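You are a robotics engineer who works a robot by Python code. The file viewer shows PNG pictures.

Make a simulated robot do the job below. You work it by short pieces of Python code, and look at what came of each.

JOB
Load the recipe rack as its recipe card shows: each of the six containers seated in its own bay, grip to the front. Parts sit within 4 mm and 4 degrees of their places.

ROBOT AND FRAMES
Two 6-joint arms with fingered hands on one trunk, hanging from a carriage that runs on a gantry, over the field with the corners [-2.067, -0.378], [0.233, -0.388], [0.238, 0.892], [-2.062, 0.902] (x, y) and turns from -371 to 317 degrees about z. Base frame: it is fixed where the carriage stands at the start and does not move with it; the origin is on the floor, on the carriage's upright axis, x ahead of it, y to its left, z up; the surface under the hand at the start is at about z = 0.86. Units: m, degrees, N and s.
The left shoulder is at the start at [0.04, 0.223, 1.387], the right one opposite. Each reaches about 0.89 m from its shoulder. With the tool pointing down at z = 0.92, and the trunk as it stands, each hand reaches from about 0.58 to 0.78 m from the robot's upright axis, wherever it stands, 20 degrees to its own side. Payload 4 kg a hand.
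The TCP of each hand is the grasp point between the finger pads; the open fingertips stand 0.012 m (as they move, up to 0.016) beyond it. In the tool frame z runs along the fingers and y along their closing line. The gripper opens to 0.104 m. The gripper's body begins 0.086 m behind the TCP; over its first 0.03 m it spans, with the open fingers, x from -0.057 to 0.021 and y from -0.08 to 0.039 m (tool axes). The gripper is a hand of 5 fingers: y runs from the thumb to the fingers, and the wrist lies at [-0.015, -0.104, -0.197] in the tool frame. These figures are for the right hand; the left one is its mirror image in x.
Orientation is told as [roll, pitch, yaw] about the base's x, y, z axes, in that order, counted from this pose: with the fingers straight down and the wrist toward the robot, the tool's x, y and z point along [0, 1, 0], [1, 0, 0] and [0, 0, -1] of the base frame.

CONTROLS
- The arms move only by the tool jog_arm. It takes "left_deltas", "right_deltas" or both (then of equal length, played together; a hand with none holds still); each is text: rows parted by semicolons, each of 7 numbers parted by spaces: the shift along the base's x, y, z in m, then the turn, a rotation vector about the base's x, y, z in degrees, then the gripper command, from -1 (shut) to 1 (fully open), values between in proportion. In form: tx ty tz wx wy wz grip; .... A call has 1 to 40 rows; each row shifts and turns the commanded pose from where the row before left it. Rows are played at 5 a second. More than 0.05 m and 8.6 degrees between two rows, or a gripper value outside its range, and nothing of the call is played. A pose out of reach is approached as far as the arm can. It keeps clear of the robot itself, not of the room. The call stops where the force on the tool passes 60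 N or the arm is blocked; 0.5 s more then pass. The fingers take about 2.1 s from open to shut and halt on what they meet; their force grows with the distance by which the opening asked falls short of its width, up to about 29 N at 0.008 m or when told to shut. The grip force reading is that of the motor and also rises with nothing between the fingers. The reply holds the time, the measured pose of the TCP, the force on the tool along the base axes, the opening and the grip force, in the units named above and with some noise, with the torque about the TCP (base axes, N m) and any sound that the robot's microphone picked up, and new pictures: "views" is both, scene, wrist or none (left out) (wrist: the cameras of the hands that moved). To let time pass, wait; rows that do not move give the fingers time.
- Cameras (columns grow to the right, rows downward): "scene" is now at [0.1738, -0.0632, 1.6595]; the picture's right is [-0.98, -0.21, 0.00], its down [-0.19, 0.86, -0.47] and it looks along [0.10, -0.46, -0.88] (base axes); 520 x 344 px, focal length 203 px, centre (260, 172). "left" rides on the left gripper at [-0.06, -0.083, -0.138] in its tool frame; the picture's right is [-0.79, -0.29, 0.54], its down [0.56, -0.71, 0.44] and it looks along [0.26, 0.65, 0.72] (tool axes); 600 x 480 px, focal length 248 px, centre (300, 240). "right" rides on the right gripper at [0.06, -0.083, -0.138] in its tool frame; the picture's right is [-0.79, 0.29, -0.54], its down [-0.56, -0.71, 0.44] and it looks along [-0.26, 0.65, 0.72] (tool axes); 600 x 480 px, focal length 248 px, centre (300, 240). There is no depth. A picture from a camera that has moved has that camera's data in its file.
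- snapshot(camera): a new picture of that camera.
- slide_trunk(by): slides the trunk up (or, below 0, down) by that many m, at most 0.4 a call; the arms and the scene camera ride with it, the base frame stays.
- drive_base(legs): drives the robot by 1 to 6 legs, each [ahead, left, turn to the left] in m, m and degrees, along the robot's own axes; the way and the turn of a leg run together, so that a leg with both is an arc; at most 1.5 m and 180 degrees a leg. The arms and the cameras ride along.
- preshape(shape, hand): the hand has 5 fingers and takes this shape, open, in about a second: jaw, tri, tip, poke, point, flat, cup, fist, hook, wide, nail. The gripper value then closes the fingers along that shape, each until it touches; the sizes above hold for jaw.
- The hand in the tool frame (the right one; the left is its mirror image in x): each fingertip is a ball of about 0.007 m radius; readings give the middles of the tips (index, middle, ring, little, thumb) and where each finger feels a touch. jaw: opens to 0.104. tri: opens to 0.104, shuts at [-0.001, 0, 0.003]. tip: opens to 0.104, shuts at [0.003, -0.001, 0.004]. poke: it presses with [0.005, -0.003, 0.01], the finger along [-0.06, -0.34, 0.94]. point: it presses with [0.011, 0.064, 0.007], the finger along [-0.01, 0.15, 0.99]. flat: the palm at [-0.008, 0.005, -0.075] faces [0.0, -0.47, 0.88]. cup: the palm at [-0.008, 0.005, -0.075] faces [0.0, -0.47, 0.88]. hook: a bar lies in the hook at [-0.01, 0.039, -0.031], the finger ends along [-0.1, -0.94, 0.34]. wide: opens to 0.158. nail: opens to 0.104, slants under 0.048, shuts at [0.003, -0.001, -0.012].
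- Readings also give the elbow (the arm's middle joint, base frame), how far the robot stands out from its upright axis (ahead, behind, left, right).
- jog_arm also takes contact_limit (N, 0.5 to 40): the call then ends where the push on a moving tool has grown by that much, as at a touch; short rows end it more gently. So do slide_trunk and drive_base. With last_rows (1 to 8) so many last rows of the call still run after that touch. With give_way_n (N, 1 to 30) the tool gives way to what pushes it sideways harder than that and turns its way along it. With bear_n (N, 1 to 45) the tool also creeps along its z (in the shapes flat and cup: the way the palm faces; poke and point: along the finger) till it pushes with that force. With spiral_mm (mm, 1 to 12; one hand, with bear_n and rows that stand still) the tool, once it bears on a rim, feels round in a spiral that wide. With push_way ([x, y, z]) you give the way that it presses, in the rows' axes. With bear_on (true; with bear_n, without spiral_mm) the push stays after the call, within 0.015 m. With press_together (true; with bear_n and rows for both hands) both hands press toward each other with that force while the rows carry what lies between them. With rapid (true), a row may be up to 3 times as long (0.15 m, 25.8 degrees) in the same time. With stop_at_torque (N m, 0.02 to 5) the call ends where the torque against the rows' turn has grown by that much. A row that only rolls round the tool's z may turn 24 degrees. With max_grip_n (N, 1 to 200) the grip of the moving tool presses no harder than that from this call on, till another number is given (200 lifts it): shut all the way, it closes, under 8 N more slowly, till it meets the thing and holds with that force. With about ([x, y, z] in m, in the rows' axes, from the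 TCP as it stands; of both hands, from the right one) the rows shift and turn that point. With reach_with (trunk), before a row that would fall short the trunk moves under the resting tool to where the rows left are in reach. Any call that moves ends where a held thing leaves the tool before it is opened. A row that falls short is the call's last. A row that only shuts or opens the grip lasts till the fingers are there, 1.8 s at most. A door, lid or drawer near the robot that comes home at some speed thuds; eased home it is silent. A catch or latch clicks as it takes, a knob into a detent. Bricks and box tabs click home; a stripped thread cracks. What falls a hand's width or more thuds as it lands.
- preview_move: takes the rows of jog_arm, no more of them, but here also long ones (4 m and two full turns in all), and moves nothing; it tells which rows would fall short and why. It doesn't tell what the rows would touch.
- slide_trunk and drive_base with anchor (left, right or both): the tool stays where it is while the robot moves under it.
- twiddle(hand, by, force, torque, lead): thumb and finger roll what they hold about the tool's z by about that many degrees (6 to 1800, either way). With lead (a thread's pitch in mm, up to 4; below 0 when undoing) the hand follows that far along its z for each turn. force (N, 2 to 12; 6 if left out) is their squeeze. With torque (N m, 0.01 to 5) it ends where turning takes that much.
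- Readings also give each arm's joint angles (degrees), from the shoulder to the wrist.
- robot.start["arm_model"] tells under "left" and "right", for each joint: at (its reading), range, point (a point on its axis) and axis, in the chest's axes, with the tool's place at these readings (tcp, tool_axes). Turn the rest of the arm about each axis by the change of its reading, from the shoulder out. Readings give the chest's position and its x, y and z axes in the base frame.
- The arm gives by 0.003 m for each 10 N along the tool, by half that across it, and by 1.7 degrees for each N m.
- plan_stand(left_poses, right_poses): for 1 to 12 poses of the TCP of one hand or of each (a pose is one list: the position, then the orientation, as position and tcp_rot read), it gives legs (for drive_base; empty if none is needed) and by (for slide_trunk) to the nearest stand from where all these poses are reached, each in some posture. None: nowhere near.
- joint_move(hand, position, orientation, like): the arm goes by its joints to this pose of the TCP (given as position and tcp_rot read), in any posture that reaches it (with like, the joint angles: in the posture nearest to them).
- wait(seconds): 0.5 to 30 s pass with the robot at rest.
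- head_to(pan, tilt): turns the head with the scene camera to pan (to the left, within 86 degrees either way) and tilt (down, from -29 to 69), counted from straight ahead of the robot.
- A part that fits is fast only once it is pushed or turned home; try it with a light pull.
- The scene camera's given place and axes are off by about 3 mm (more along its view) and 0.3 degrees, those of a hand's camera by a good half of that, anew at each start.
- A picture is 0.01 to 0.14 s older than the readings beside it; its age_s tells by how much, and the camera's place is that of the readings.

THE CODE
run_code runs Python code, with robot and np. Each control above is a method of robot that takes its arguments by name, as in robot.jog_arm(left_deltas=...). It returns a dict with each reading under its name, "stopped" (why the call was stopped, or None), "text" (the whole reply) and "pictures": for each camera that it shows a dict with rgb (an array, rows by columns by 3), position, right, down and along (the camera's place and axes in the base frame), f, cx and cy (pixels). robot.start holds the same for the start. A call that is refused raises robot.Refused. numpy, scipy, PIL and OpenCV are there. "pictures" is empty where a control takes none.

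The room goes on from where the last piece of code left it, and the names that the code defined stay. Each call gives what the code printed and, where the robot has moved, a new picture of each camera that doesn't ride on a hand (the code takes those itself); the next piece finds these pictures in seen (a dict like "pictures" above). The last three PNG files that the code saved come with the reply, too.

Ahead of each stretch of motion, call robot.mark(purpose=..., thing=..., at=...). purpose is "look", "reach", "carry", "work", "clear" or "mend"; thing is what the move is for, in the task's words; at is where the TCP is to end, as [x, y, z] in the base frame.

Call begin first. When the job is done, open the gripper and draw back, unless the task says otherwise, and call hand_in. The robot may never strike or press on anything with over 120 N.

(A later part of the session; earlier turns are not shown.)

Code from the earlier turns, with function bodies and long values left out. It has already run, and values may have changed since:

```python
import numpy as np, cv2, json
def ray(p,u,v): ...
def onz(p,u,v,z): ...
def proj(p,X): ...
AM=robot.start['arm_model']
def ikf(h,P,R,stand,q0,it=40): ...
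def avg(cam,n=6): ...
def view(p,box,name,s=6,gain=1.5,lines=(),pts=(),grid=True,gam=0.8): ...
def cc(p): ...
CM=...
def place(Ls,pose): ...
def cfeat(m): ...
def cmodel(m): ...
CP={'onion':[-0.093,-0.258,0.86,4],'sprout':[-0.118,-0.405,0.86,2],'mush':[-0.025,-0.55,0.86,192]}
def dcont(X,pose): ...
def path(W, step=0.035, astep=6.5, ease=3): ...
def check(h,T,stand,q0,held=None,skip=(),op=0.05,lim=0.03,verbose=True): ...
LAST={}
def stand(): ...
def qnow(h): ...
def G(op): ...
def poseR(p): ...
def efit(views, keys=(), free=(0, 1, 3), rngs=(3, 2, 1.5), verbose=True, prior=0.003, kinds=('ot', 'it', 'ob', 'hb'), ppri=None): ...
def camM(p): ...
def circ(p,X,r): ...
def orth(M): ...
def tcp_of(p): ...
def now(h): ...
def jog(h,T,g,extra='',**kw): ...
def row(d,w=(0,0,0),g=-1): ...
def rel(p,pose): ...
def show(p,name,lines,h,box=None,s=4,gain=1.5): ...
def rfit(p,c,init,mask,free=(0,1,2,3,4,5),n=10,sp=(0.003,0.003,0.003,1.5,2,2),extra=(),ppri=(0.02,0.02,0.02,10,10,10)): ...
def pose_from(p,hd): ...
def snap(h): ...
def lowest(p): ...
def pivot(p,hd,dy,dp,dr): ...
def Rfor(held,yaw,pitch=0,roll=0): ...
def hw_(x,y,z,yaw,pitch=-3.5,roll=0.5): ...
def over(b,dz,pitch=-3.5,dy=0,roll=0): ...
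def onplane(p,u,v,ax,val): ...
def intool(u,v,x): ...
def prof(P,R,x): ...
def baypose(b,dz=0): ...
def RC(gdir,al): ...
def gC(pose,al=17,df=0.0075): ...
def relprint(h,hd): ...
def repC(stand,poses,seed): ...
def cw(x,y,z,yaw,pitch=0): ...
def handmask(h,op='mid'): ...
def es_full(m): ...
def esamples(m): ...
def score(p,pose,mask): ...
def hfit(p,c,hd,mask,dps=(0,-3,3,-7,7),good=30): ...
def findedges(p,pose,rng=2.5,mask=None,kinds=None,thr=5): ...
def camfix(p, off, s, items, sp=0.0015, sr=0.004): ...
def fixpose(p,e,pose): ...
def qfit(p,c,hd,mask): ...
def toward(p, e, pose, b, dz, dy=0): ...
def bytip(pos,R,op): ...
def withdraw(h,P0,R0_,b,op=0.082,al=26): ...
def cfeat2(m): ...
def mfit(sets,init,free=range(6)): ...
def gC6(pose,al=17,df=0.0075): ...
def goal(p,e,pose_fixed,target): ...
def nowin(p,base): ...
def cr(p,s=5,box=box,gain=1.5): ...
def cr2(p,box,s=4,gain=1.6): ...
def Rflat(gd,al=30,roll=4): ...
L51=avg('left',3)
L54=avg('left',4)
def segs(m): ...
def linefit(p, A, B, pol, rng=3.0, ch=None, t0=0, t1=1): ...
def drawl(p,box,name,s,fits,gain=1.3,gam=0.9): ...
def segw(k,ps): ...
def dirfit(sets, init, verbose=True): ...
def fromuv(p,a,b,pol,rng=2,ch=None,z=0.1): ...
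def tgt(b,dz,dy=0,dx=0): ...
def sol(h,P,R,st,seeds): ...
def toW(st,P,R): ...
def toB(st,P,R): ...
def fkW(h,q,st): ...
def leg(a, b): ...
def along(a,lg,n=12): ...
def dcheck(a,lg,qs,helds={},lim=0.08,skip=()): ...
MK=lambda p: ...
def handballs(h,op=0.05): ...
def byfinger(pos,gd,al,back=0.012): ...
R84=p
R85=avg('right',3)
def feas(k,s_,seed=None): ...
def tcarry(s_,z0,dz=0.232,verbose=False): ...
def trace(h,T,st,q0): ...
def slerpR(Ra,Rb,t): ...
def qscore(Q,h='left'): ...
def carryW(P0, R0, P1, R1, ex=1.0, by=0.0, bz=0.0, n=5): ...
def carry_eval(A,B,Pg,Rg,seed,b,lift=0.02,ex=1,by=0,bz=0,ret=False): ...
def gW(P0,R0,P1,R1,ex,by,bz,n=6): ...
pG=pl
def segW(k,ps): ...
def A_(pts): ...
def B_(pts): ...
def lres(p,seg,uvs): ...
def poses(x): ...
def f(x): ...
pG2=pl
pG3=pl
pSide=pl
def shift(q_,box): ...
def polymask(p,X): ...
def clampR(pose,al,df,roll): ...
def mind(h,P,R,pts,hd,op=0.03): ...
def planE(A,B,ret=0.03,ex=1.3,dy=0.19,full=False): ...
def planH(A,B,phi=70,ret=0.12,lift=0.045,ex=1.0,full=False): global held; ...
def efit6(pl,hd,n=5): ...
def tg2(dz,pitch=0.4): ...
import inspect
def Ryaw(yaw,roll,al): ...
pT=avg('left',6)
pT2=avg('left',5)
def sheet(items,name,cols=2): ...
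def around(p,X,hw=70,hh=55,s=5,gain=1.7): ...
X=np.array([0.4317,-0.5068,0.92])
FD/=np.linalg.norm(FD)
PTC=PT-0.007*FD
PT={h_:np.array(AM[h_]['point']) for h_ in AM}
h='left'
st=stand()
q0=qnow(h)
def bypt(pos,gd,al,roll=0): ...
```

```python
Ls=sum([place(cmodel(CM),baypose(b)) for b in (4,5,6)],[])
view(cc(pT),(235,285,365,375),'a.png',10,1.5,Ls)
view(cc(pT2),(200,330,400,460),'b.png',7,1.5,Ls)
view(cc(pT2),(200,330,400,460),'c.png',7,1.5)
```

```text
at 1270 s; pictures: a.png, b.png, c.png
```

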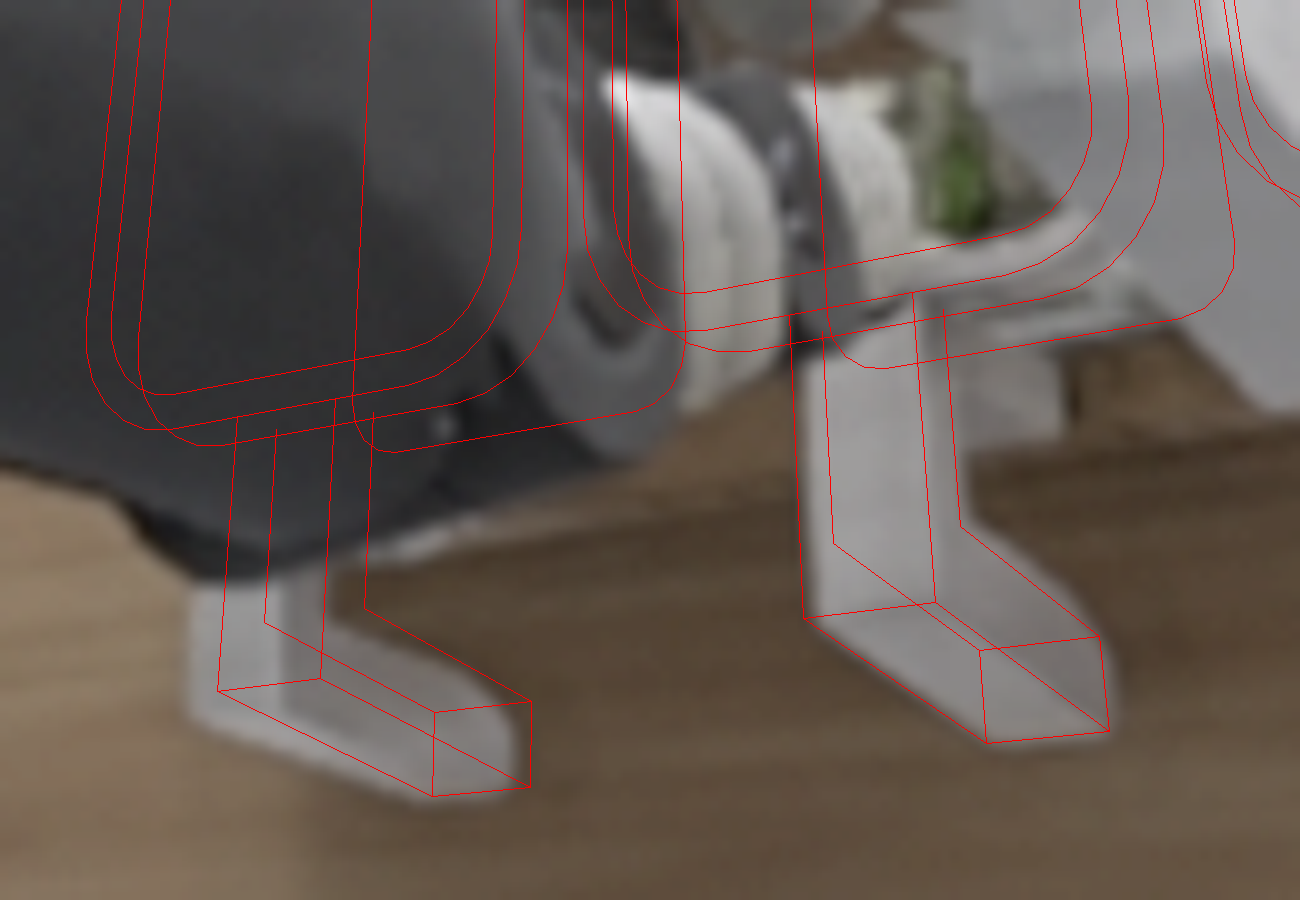

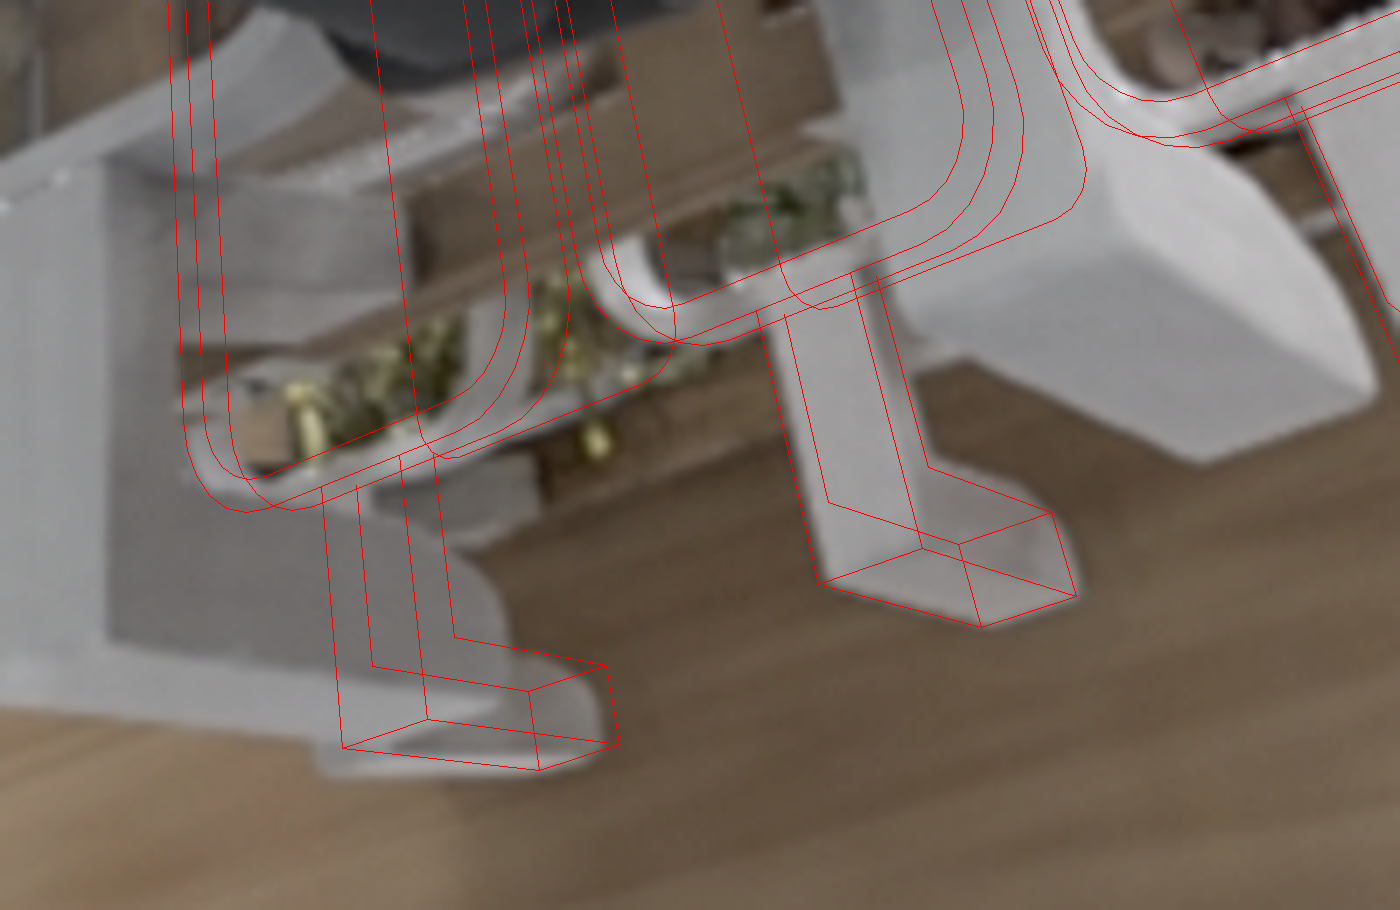

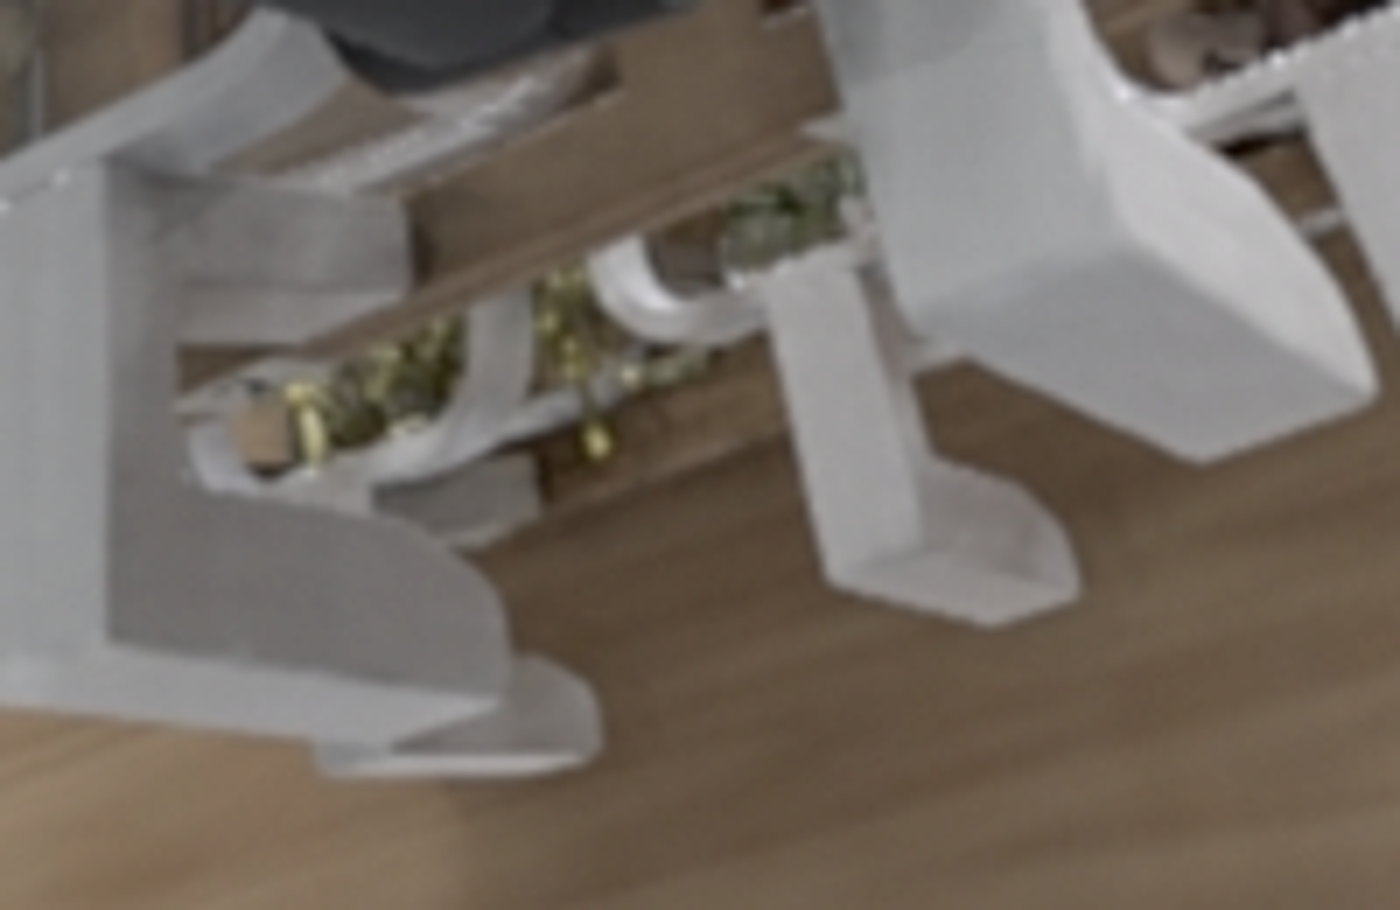

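```python
h='left'; st=stand(); P0,R0=now(h); q0=qnow(h)
CP['sprout']=[0.4335,-0.505,0.901,88.0]
R1=RC(117,17); P1=np.array([0.315,-0.275,1.17])
W=[(P0,R0),(P0+[0.002,0.010,0.016],R0),(np.array([0.245,-0.35,1.205]),slerpR(R0,R1,0.4)),(P1,R1)]
T=path(W,step=0.028,astep=6,ease=2)
Q=check(h,T,st,q0,op=0.003,lim=0.03); print(qscore(Q),Q[-1].round())
for dz in (0.1,0.2,0.23):
    s2=[st[0],st[1],st[2],st[3]-dz]
    for h_,q in (('left',Q[-1]),('right',qnow('right'))):
        P,R=fkW(h_,q,s2); _,_,pts,_=ikf(h_,P,R,s2,q); print(dz,h_,P.round(3),mind(h_,P,R,pts,None,0.003))
s2=[st[0],st[1],st[2],st[3]-0.22]
for pos in ([0.345,-0.39,0.935],[0.362,-0.433,0.919],[0.385,-0.436,0.919]):
    for gd,al in ((117,17),(125,17),(110,20)):
        P,R=bypt(pos,gd,al); q,e,pts,m=ikf(h,P,R,s2,Q[-1]); print(pos,gd,al,q.round(),round(e,4))
```

```text
n 10 margin 28 err 0.0000 qmin [ -2.   5.   0.  63. -21. -68.   9.] qmax [ 35.  14.   0.  99.   1. -53.  45.] maxstep 8.0 
    {('hand', 'tomato'): (0.005, 0), ('hand', 'empty'): (0.024, 0)}
16.82711799025553 [ -2.  14.   0.  98. -21. -53.  45.]
0.1 left [ 0.315 -0.275  1.07 ] (np.float64(0.06322440412955282), ('hand', 'empty'))
0.1 right [-0.442 -0.065  1.155] (np.float64(0.3118982643010466), ('hand', 'parts'))
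0.2 left [ 0.315 -0.275  0.97 ] (np.float64(0.06610763553914487), ('hand', 'onion'))
0.2 right [-0.442 -0.065  1.055] (np.float64(0.21365545111176534), ('hand', 'parts'))
0.23 left [ 0.315 -0.275  0.94 ] (np.float64(0.06312654857715595), ('hand', 'onion'))
0.23 right [-0.442 -0.065  1.025] (np.float64(0.1845375828516993), ('hand', 'parts'))
[0.345, -0.39, 0.935] 117 17 [  8.  13.   0.  81. -23. -45.  46.] 0.0
[0.345, -0.39, 0.935] 125 17 [ 10.  10.   0.  77. -32. -49.  55.] 0.0
[0.345, -0.39, 0.935] 110 20 [  5.  16.   0.  81. -17. -37.  41.] 0.0
[0.362, -0.433, 0.919] 117 17 [ 16.  14.   0.  66. -23. -38.  47.] 0.0
[0.362, -0.433, 0.919] 125 17 [ 19.  11.   0.  62. -34. -42.  59.] 0.0001
[0.362, -0.433, 0.919] 110 20 [ 14.  16.   0.  66. -17. -30.  40.] 0.0
[0.385, -0.436, 0.919] 117 17 [ 17.  16.   0.  63. -21. -36.  46.] 0.0
[0.385, -0.436, 0.919] 125 17 [ 19.  13.   0.  60. -31. -40.  58.] 0.0
[0.385, -0.436, 0.919] 110 20 [ 15.  18.   0.  64. -14. -28.  39.] 0.0
at 1274 s; pictures: none, as the robot has not moved
```

```python
robot.mark(purpose='clear',thing='dried tomato container',at=[0.315,-0.275,1.17])
# picture on the way: split only in the sense of one call; pictures are taken at its end
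r=jog(h,T,-0.96)
pT3=avg('left',5); pS=avg('scene',6)
view(cc(pT3),(250,60,600,400),'a.png',3,1.5)
view(pS,(100,150,240,250),'b.png',8,1.6)
```

```text
stopped None | t 1277.1 {'position': [0.3151, -0.2769, 1.1702], 'tcp_rot': [0.1, -17.2, -63.0], 'contact_force': [-0.3, 0.5, 0.3], 'wrist_torque': [0.03, 0.01, 0.01], 'opening': 0.0019, 'grip_force': 0.0, 'shape': 'jaw', 'fingertips': [[-0.0068, 0.008, 0.0038], [0.0106, 0.0082, 0.0039], [0.0269, 0.0089, -0.0002], [0.0457, 0.0103, -0.0124], [0.0007, -0.0092, 0.0029]], 'joint angles': [-1.5, 13.9, 0.0, 98.1, -21.1, -53.2, 44.7], "joints allow a turn about the tool's z of": [160.0, -130.0]}
["left joints allow a turn about the tool's z of: [160.0, -130.0]"]
  at [ 0.3156 -0.2761  1.1709] [  0.2453 -17.0883 -63.208 ] off [ 0.0006 -0.0011  0.0009] [ 0.0273 -0.2491 -0.1361]
at 1284 s; pictures: scene, a.png, b.png
```

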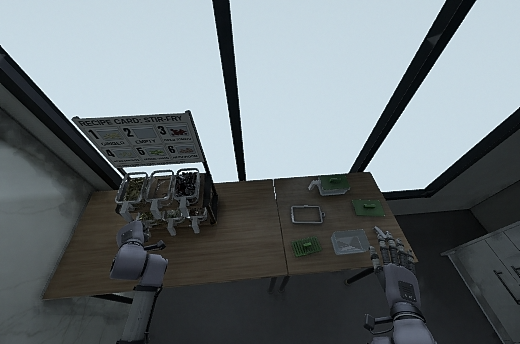

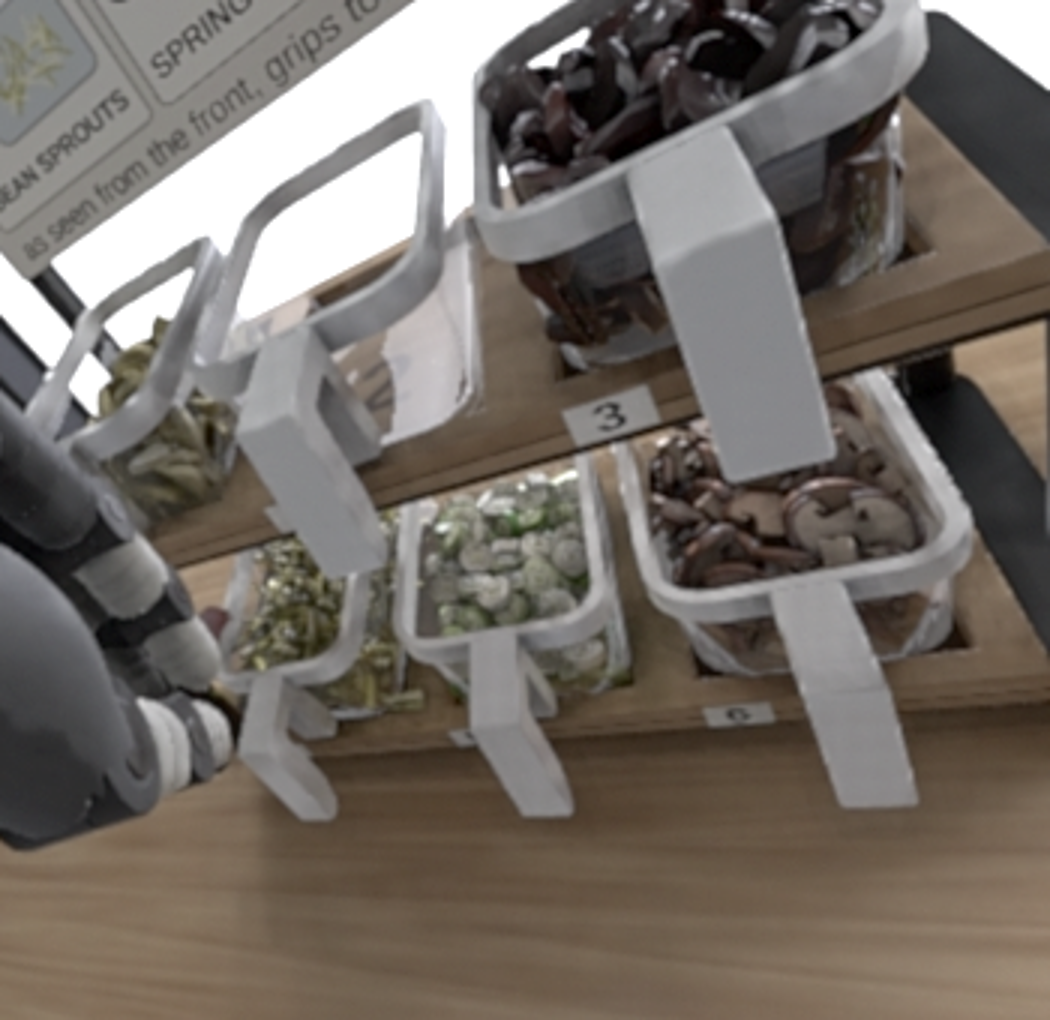

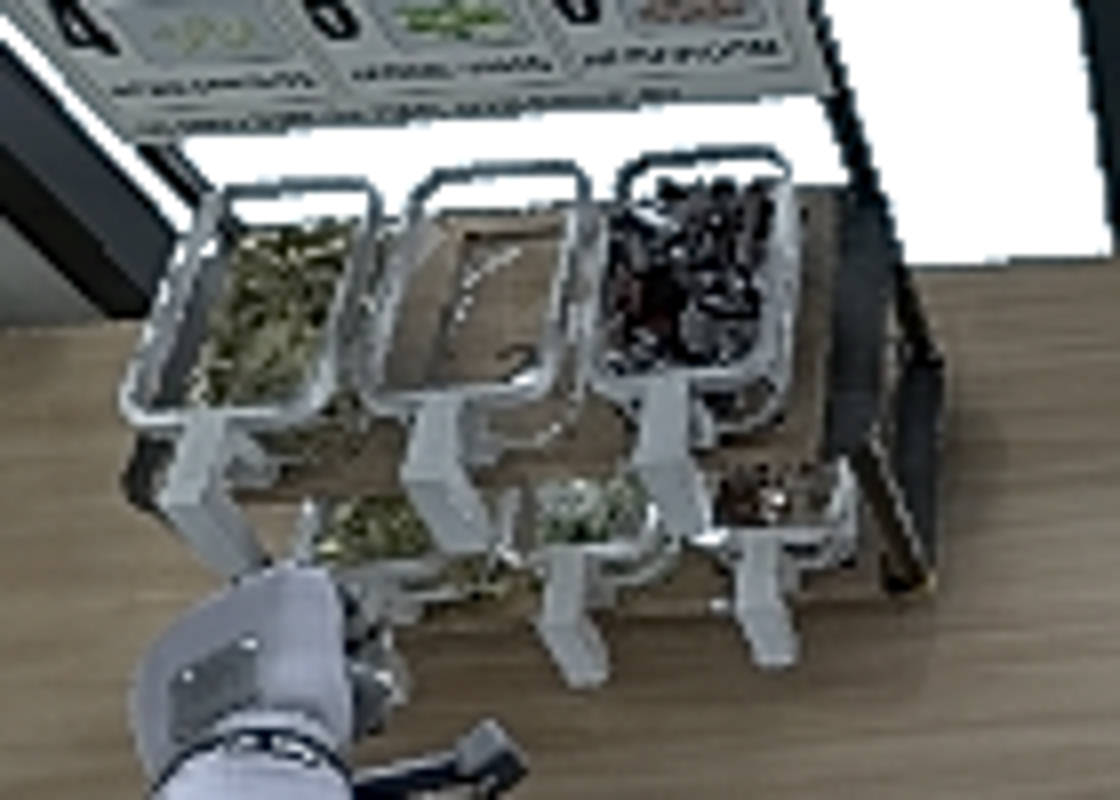

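```python
pc=cc(pT3)
view(pc,(295,235,355,295),'a.png',14,1.6)
for z in (0.865,0.895,0.915,0.975): print(z,onz(pc,321.5,266.5,z).round(3))
pS=avg('scene',8); view(pS,(30,170,180,300),'b.png',7,1.7)
Xr=onz(pc,321.5,266.5,0.865)
its=[]
for k in ['pE1','pE2','pE3','pUp','pSide','pTop','pTop2','pTop3','pTop4']:
    p=globals()[k]; print(k,proj(cc(p),Xr)[0].round()); its.append(around(p,Xr,50,40,5))
sheet(its,'c.png',3)
```

```text
0.865 [ 0.592 -0.577  0.865]
0.895 [ 0.565 -0.549  0.895]
0.915 [ 0.546 -0.531  0.915]
0.975 [ 0.49  -0.475  0.975]
pE1 [430. 237.]
pE2 [247. 285.]
pE3 [383. 222.]
pUp [332. 346.]
pSide [290. 330.]
pTop [305. 262.]
pTop2 [314. 288.]
pTop3 [310. 288.]
pTop4 [310. 288.]
at 1292 s; pictures: a.png, b.png, c.png
```

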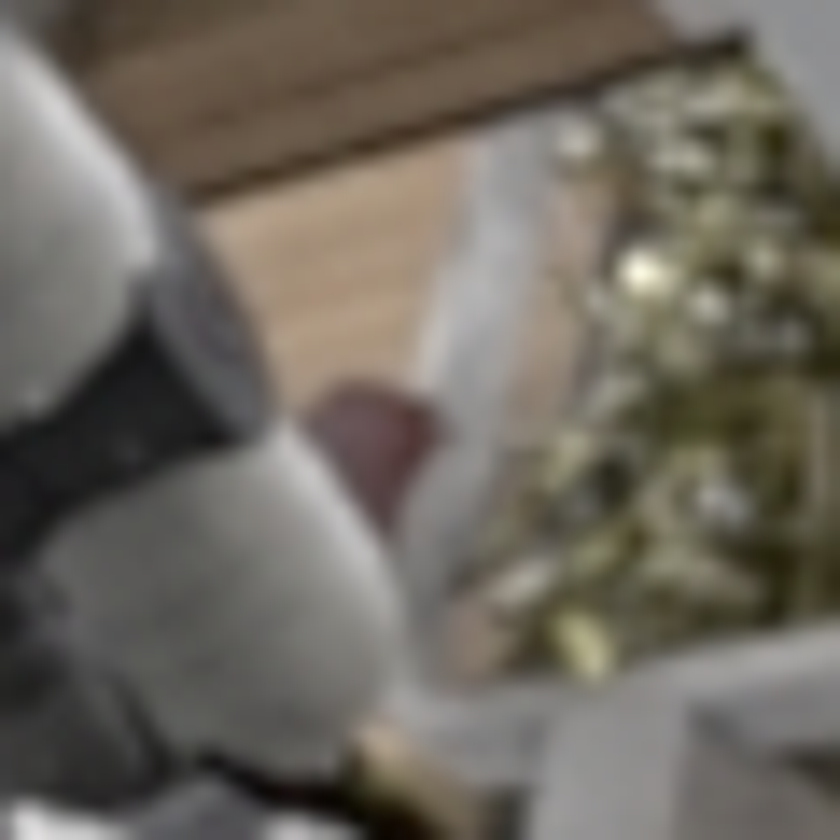

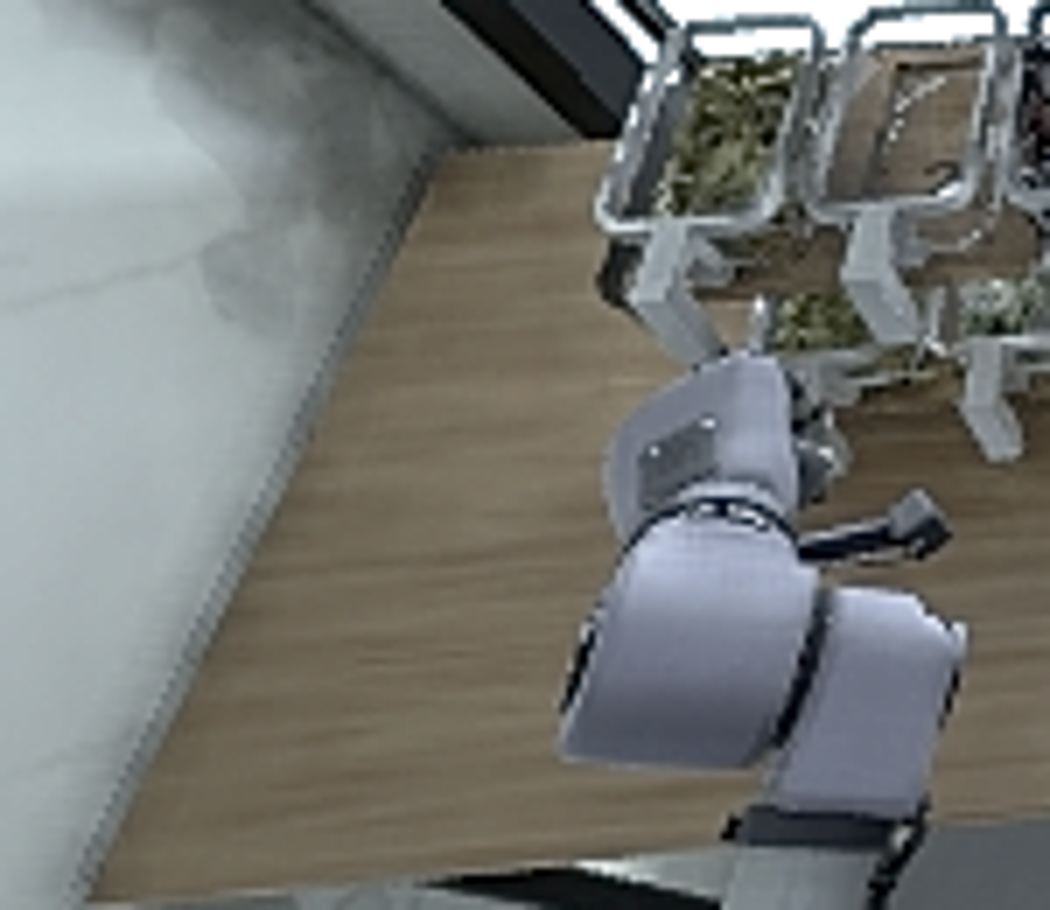

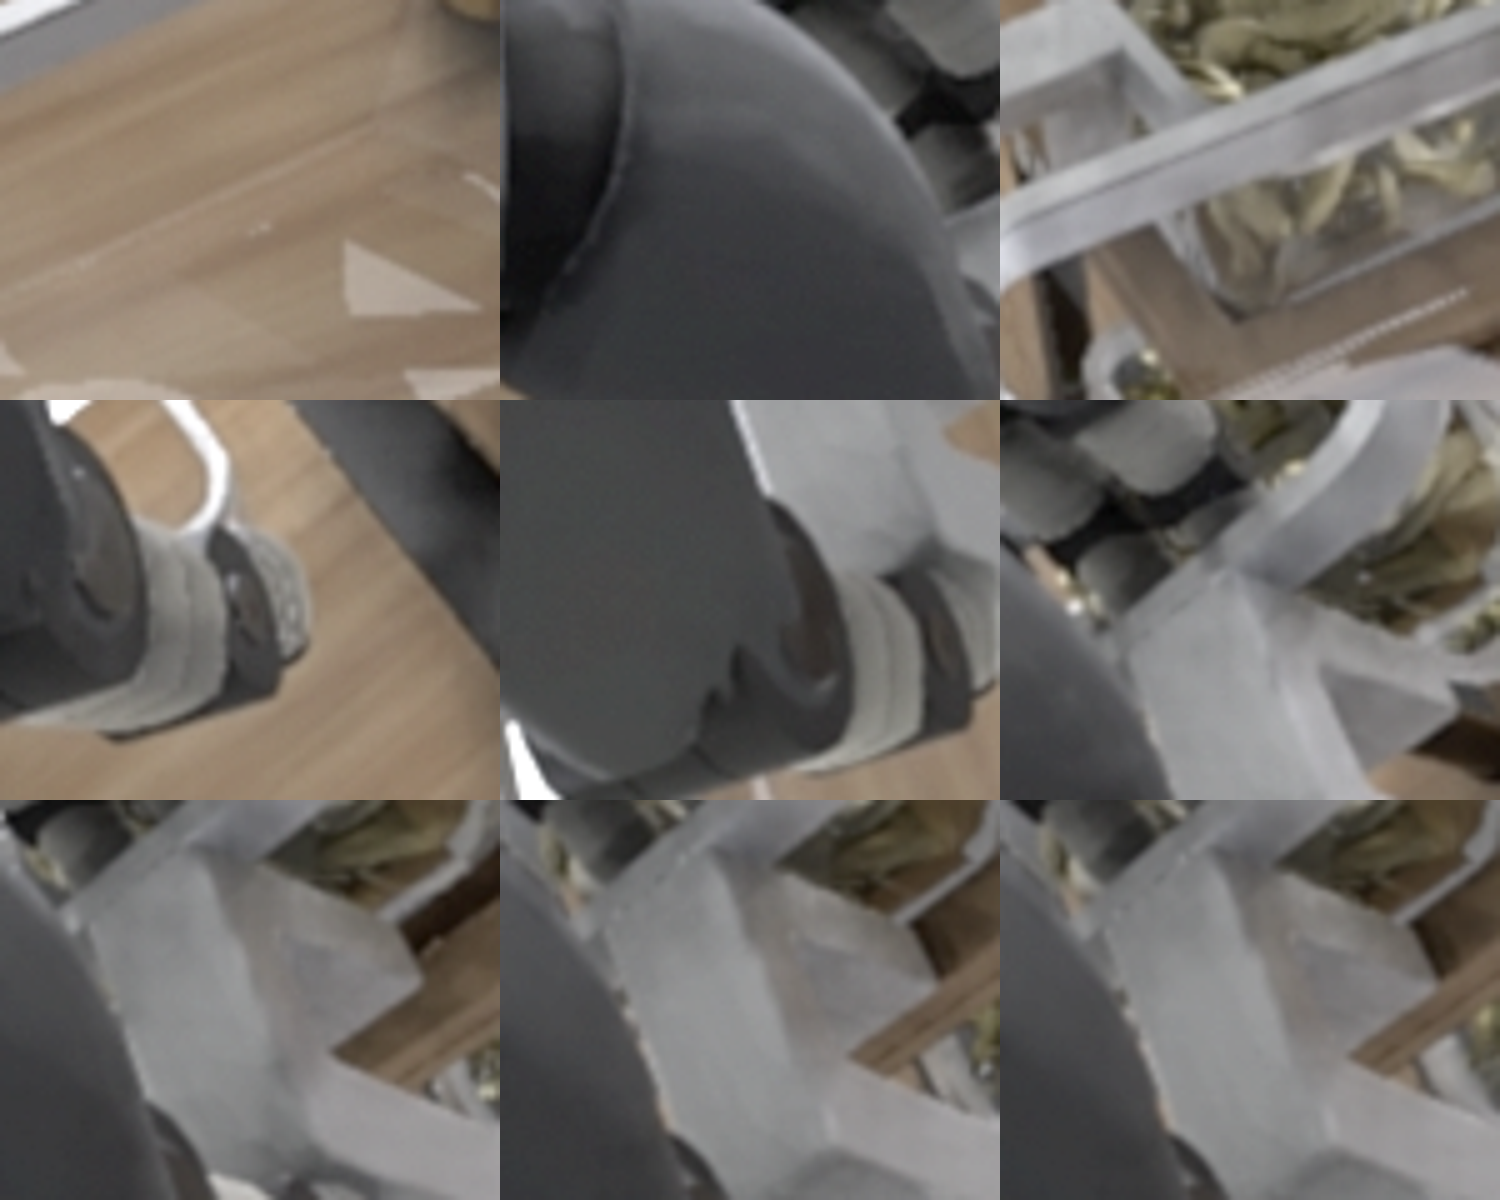

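```python
pT4=avg('left',8)
box=(285,235,355,305)
sheet([cr2(p,box,9,2.0) for p in (pT,pT2,pT3,pT4)],'a.png')
pR=avg('right',4); view(pR,(0,0,600,480),'b.png',2,1.5,pts=[now('left')[0]]); print(proj(cc(pR),now('left')[0]))
r=robot.wait(seconds=0.5); print(r['text'])
```

```text
[[2565.0647 1272.2676]]
t: 1306.3
left_position: [0.3148, -0.2768, 1.1702]
left_tcp_rot: [0.1, -17.1, -63.0]
left_contact_force: [-0.1, -0.2, 0.9]
left_mean force: [0.08, 0.26, 0.16]
left_wrist_torque: [0.01, -0.01, -0.02]
left_opening: 0.0019
left_grip_force: 0.0
left_shape: jaw
left_fingertips: [[-0.0068, 0.008, 0.0038], [0.0106, 0.0082, 0.0039], [0.0269, 0.0089, -0.0002], [0.0457, 0.0103, -0.0124], [0.0007, -0.0092, 0.0029]]
left_joint angles: [-1.5, 13.8, 0.0, 98.1, -21.1, -53.2, 44.6]
left_elbow: [0.2426, 0.1819, 1.2852]
right_position: [-0.4414, -0.0639, 1.255]
right_tcp_rot: [0.1, -27.1, -111.7]
right_contact_force: [-0.5, 0.0, 0.8]
right_mean force: [0.06, 0.26, -0.3]
right_wrist_torque: [-0.03, -0.02, -0.02]
right_opening: 0.096
right_grip_force: 0.0
right_shape: flat
right_fingertips: [[0.0149, 0.0962, -0.0236], [-0.0098, 0.1065, -0.0186], [-0.0344, 0.0973, -0.0241], [-0.0606, 0.0755, -0.0374], [0.0407, 0.0572, -0.0463]]
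right_joint angles: [-33.3, 14.4, 0.0, 133.6, -23.0, -43.4, 39.3]
right_elbow: [-0.357, 0.4189, 1.3267]
trunk travel left (down, up): [-0.795, 0.005]
robot x, y, heading: [-0.0583, 0.2713, -95.6]
stands out: [0.543, 0.184, 0.484, 0.429]
chest position: [-0.0589, 0.2715, 1.6229]
chest axes: [[-0.0959, -0.9954, 0.0], [0.9954, -0.0959, 0.0], [0.0, 0.0, 1.0]]
head pan, tilt: [0.0, 52.0]
at 1307 s; pictures: scene, a.png, b.png
```

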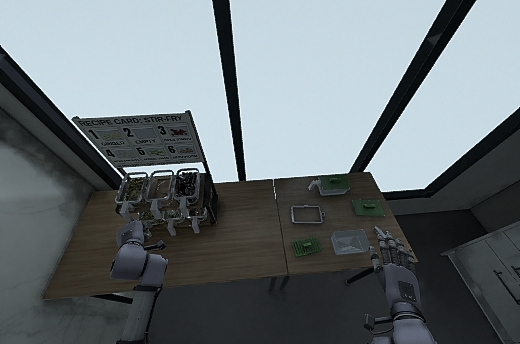

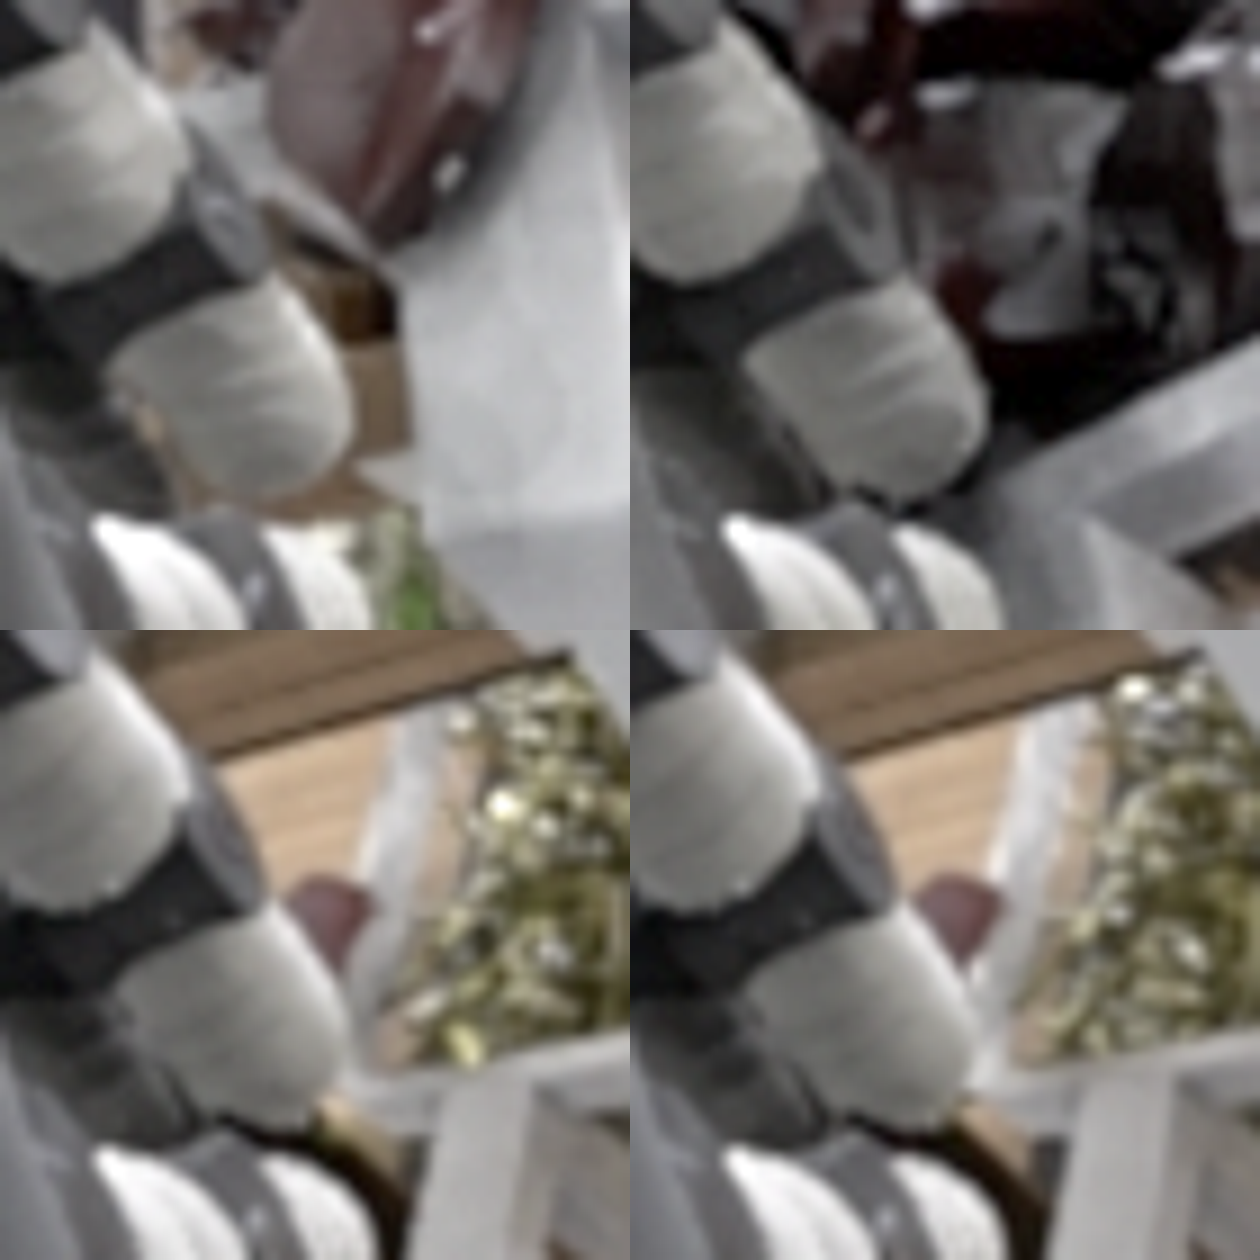

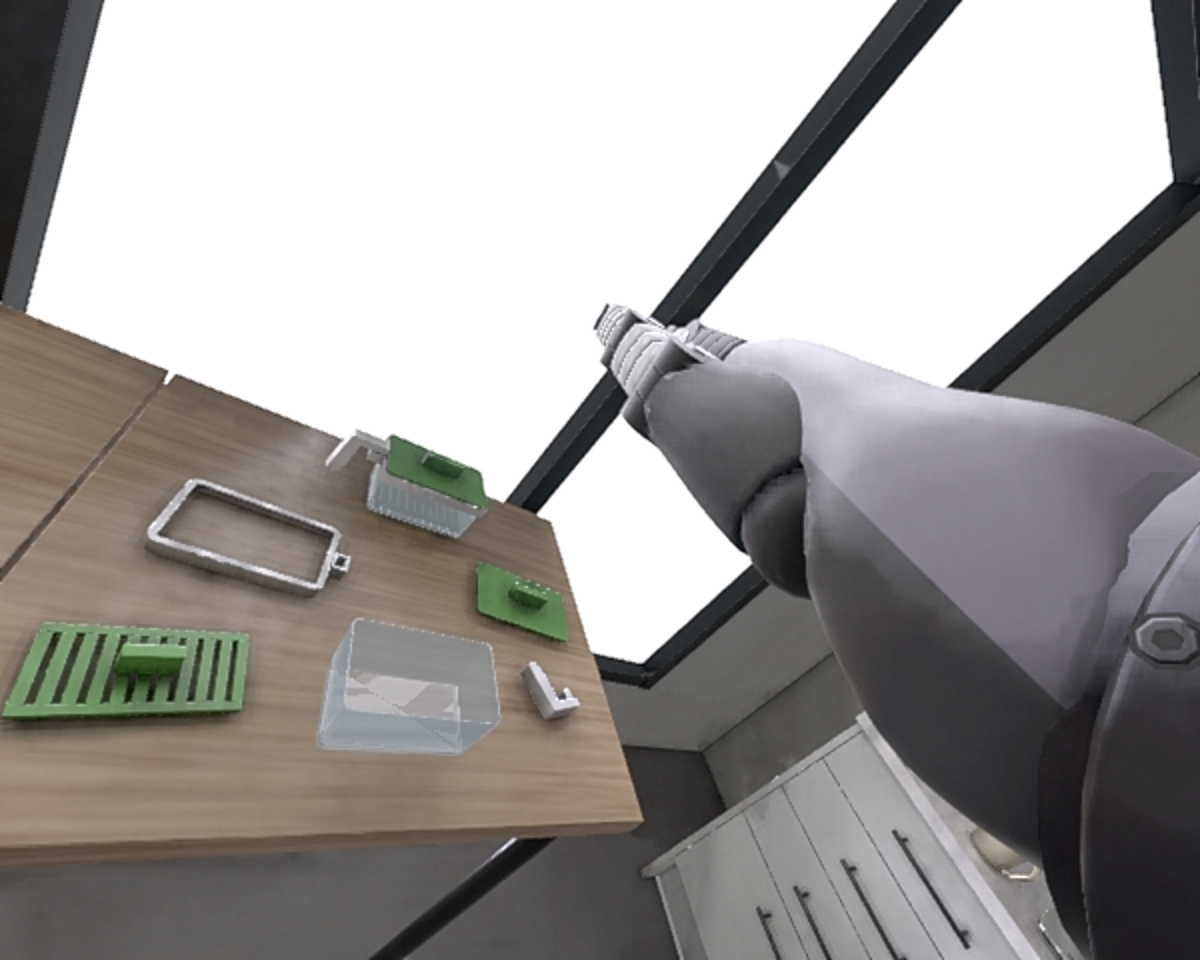

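```python
h='left'; st=stand(); P0,R0=now(h); q0=qnow(h)
o,d=ray(cc(pT4),325,265); ot=R0.T@(o-P0); dt=R0.T@d
for x in (-0.003,0.002,0.008): print(x,(ot+dt*(x-ot[0])/dt[0]).round(4))
R1=RC(100,5); P1=np.array([0.1945,-0.452,1.197])
W=[(P0,R0),(np.array([0.262,-0.335,1.213]),slerpR(R0,R1,0.5)),(np.array([0.212,-0.405,1.216]),slerpR(R0,R1,0.9)),(P1,R1)]
T=path(W,step=0.02,astep=5,ease=3)
Q=check(h,T,st,q0,op=0.003,lim=0.04); print(qscore(Q),Q[-1].round())
print(mind(h,P1,R1,None,None,0.08))
robot.mark(purpose='mend',thing='dried tomato piece caught between the fingers, back into its container',at=[0.1945,-0.452,1.197])
r=jog(h,T,-0.96)
pT5=avg('left',4); view(cc(pT5),(240,100,480,400),'a.png',4,1.8)
```

```text
-0.003 [-0.003   0.0478  0.0562]
0.002 [0.002  0.0593 0.0734]
0.008 [0.008  0.0731 0.094 ]
n 15 margin 25 err 0.0001 qmin [ -2.   2.   0.  61. -21. -66.  17.] qmax [ 36.  14.   0. 100.  -9. -53.  44.] maxstep 6.0 
    {('hand', 'tomato'): (0.024, 15)}
14.139103985680919 [ 36.   2.   0.  61. -10. -57.  17.]
(np.float64(0.02063441272056212), ('hand', 'tomato'))
stopped None | t 1314.9 {'position': [0.1973, -0.4515, 1.1952], 'tcp_rot': [0.0, -5.1, -79.7], 'contact_force': [0.3, -0.6, 0.1], 'wrist_torque': [0.02, -0.03, -0.01], 'opening': 0.0019, 'grip_force': 0.0, 'shape': 'jaw', 'fingertips': [[-0.0068, 0.008, 0.0038], [0.0106, 0.0082, 0.0039], [0.0269, 0.0089, -0.0002], [0.0457, 0.0103, -0.0124], [0.0007, -0.0092, 0.0029]], 'joint angles': [36.1, 2.3, 0.0, 60.8, -9.8, -56.3, 17.5], "joints allow a turn about the tool's z of": [70.0, -60.0]}
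["left joints allow a turn about the tool's z of: [70.0, -60.0]"]
  at [ 0.1971 -0.4519  1.1944] [  0.0085  -5.3239 -79.7717] off [ 0.0026  0.0001 -0.0026] [-0.3174 -0.0652  0.2291]
at 1318 s; pictures: scene, a.png
```

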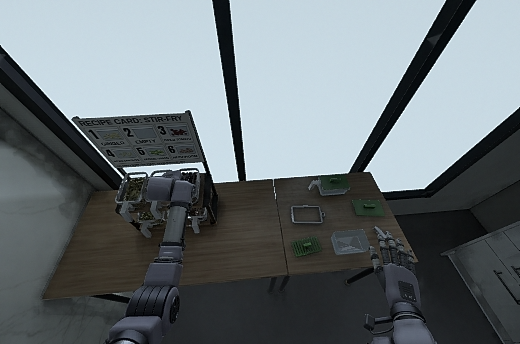

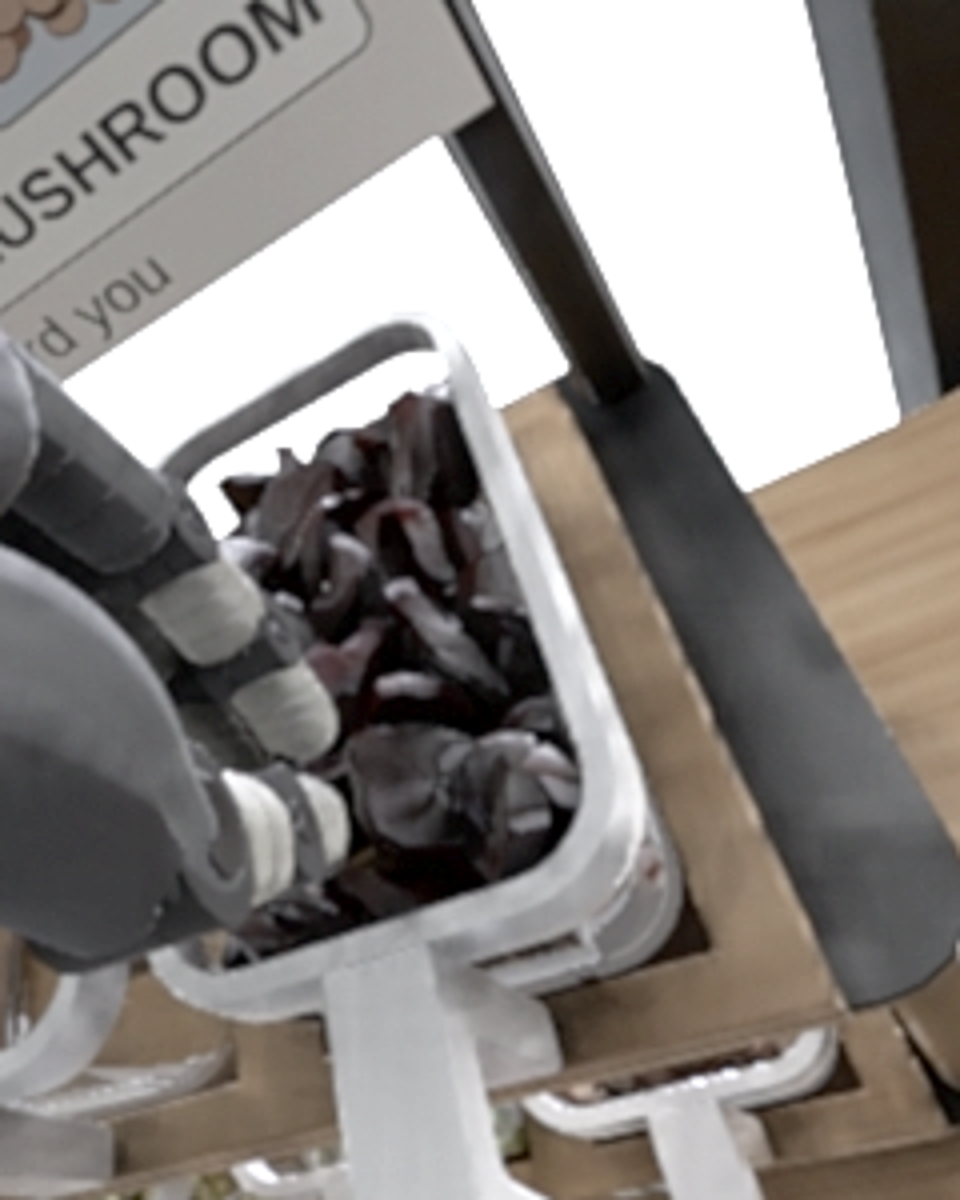

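```python
box=(280,225,360,305)
sheet([cr2(p,box,8,2.2) for p in (pT,pT2,pT4,pT5)],'a.png')
for s in (0.16,0.17,0.18,0.19,0.2,0.21): print(s,(ot+dt/np.linalg.norm(dt)*s).round(4))
pS=avg('scene',8); view(pS,(140,150,230,230),'b.png',11,1.8)
```

```text
0.16 [-0.0219  0.0041 -0.009 ]
0.17 [-0.0196  0.0095 -0.0009]
0.18 [-0.0172  0.0149  0.0071]
0.19 [-0.0149  0.0203  0.0152]
0.2 [-0.0125  0.0257  0.0233]
0.21 [-0.0102  0.0311  0.0314]
at 1327 s; pictures: a.png, b.png
```

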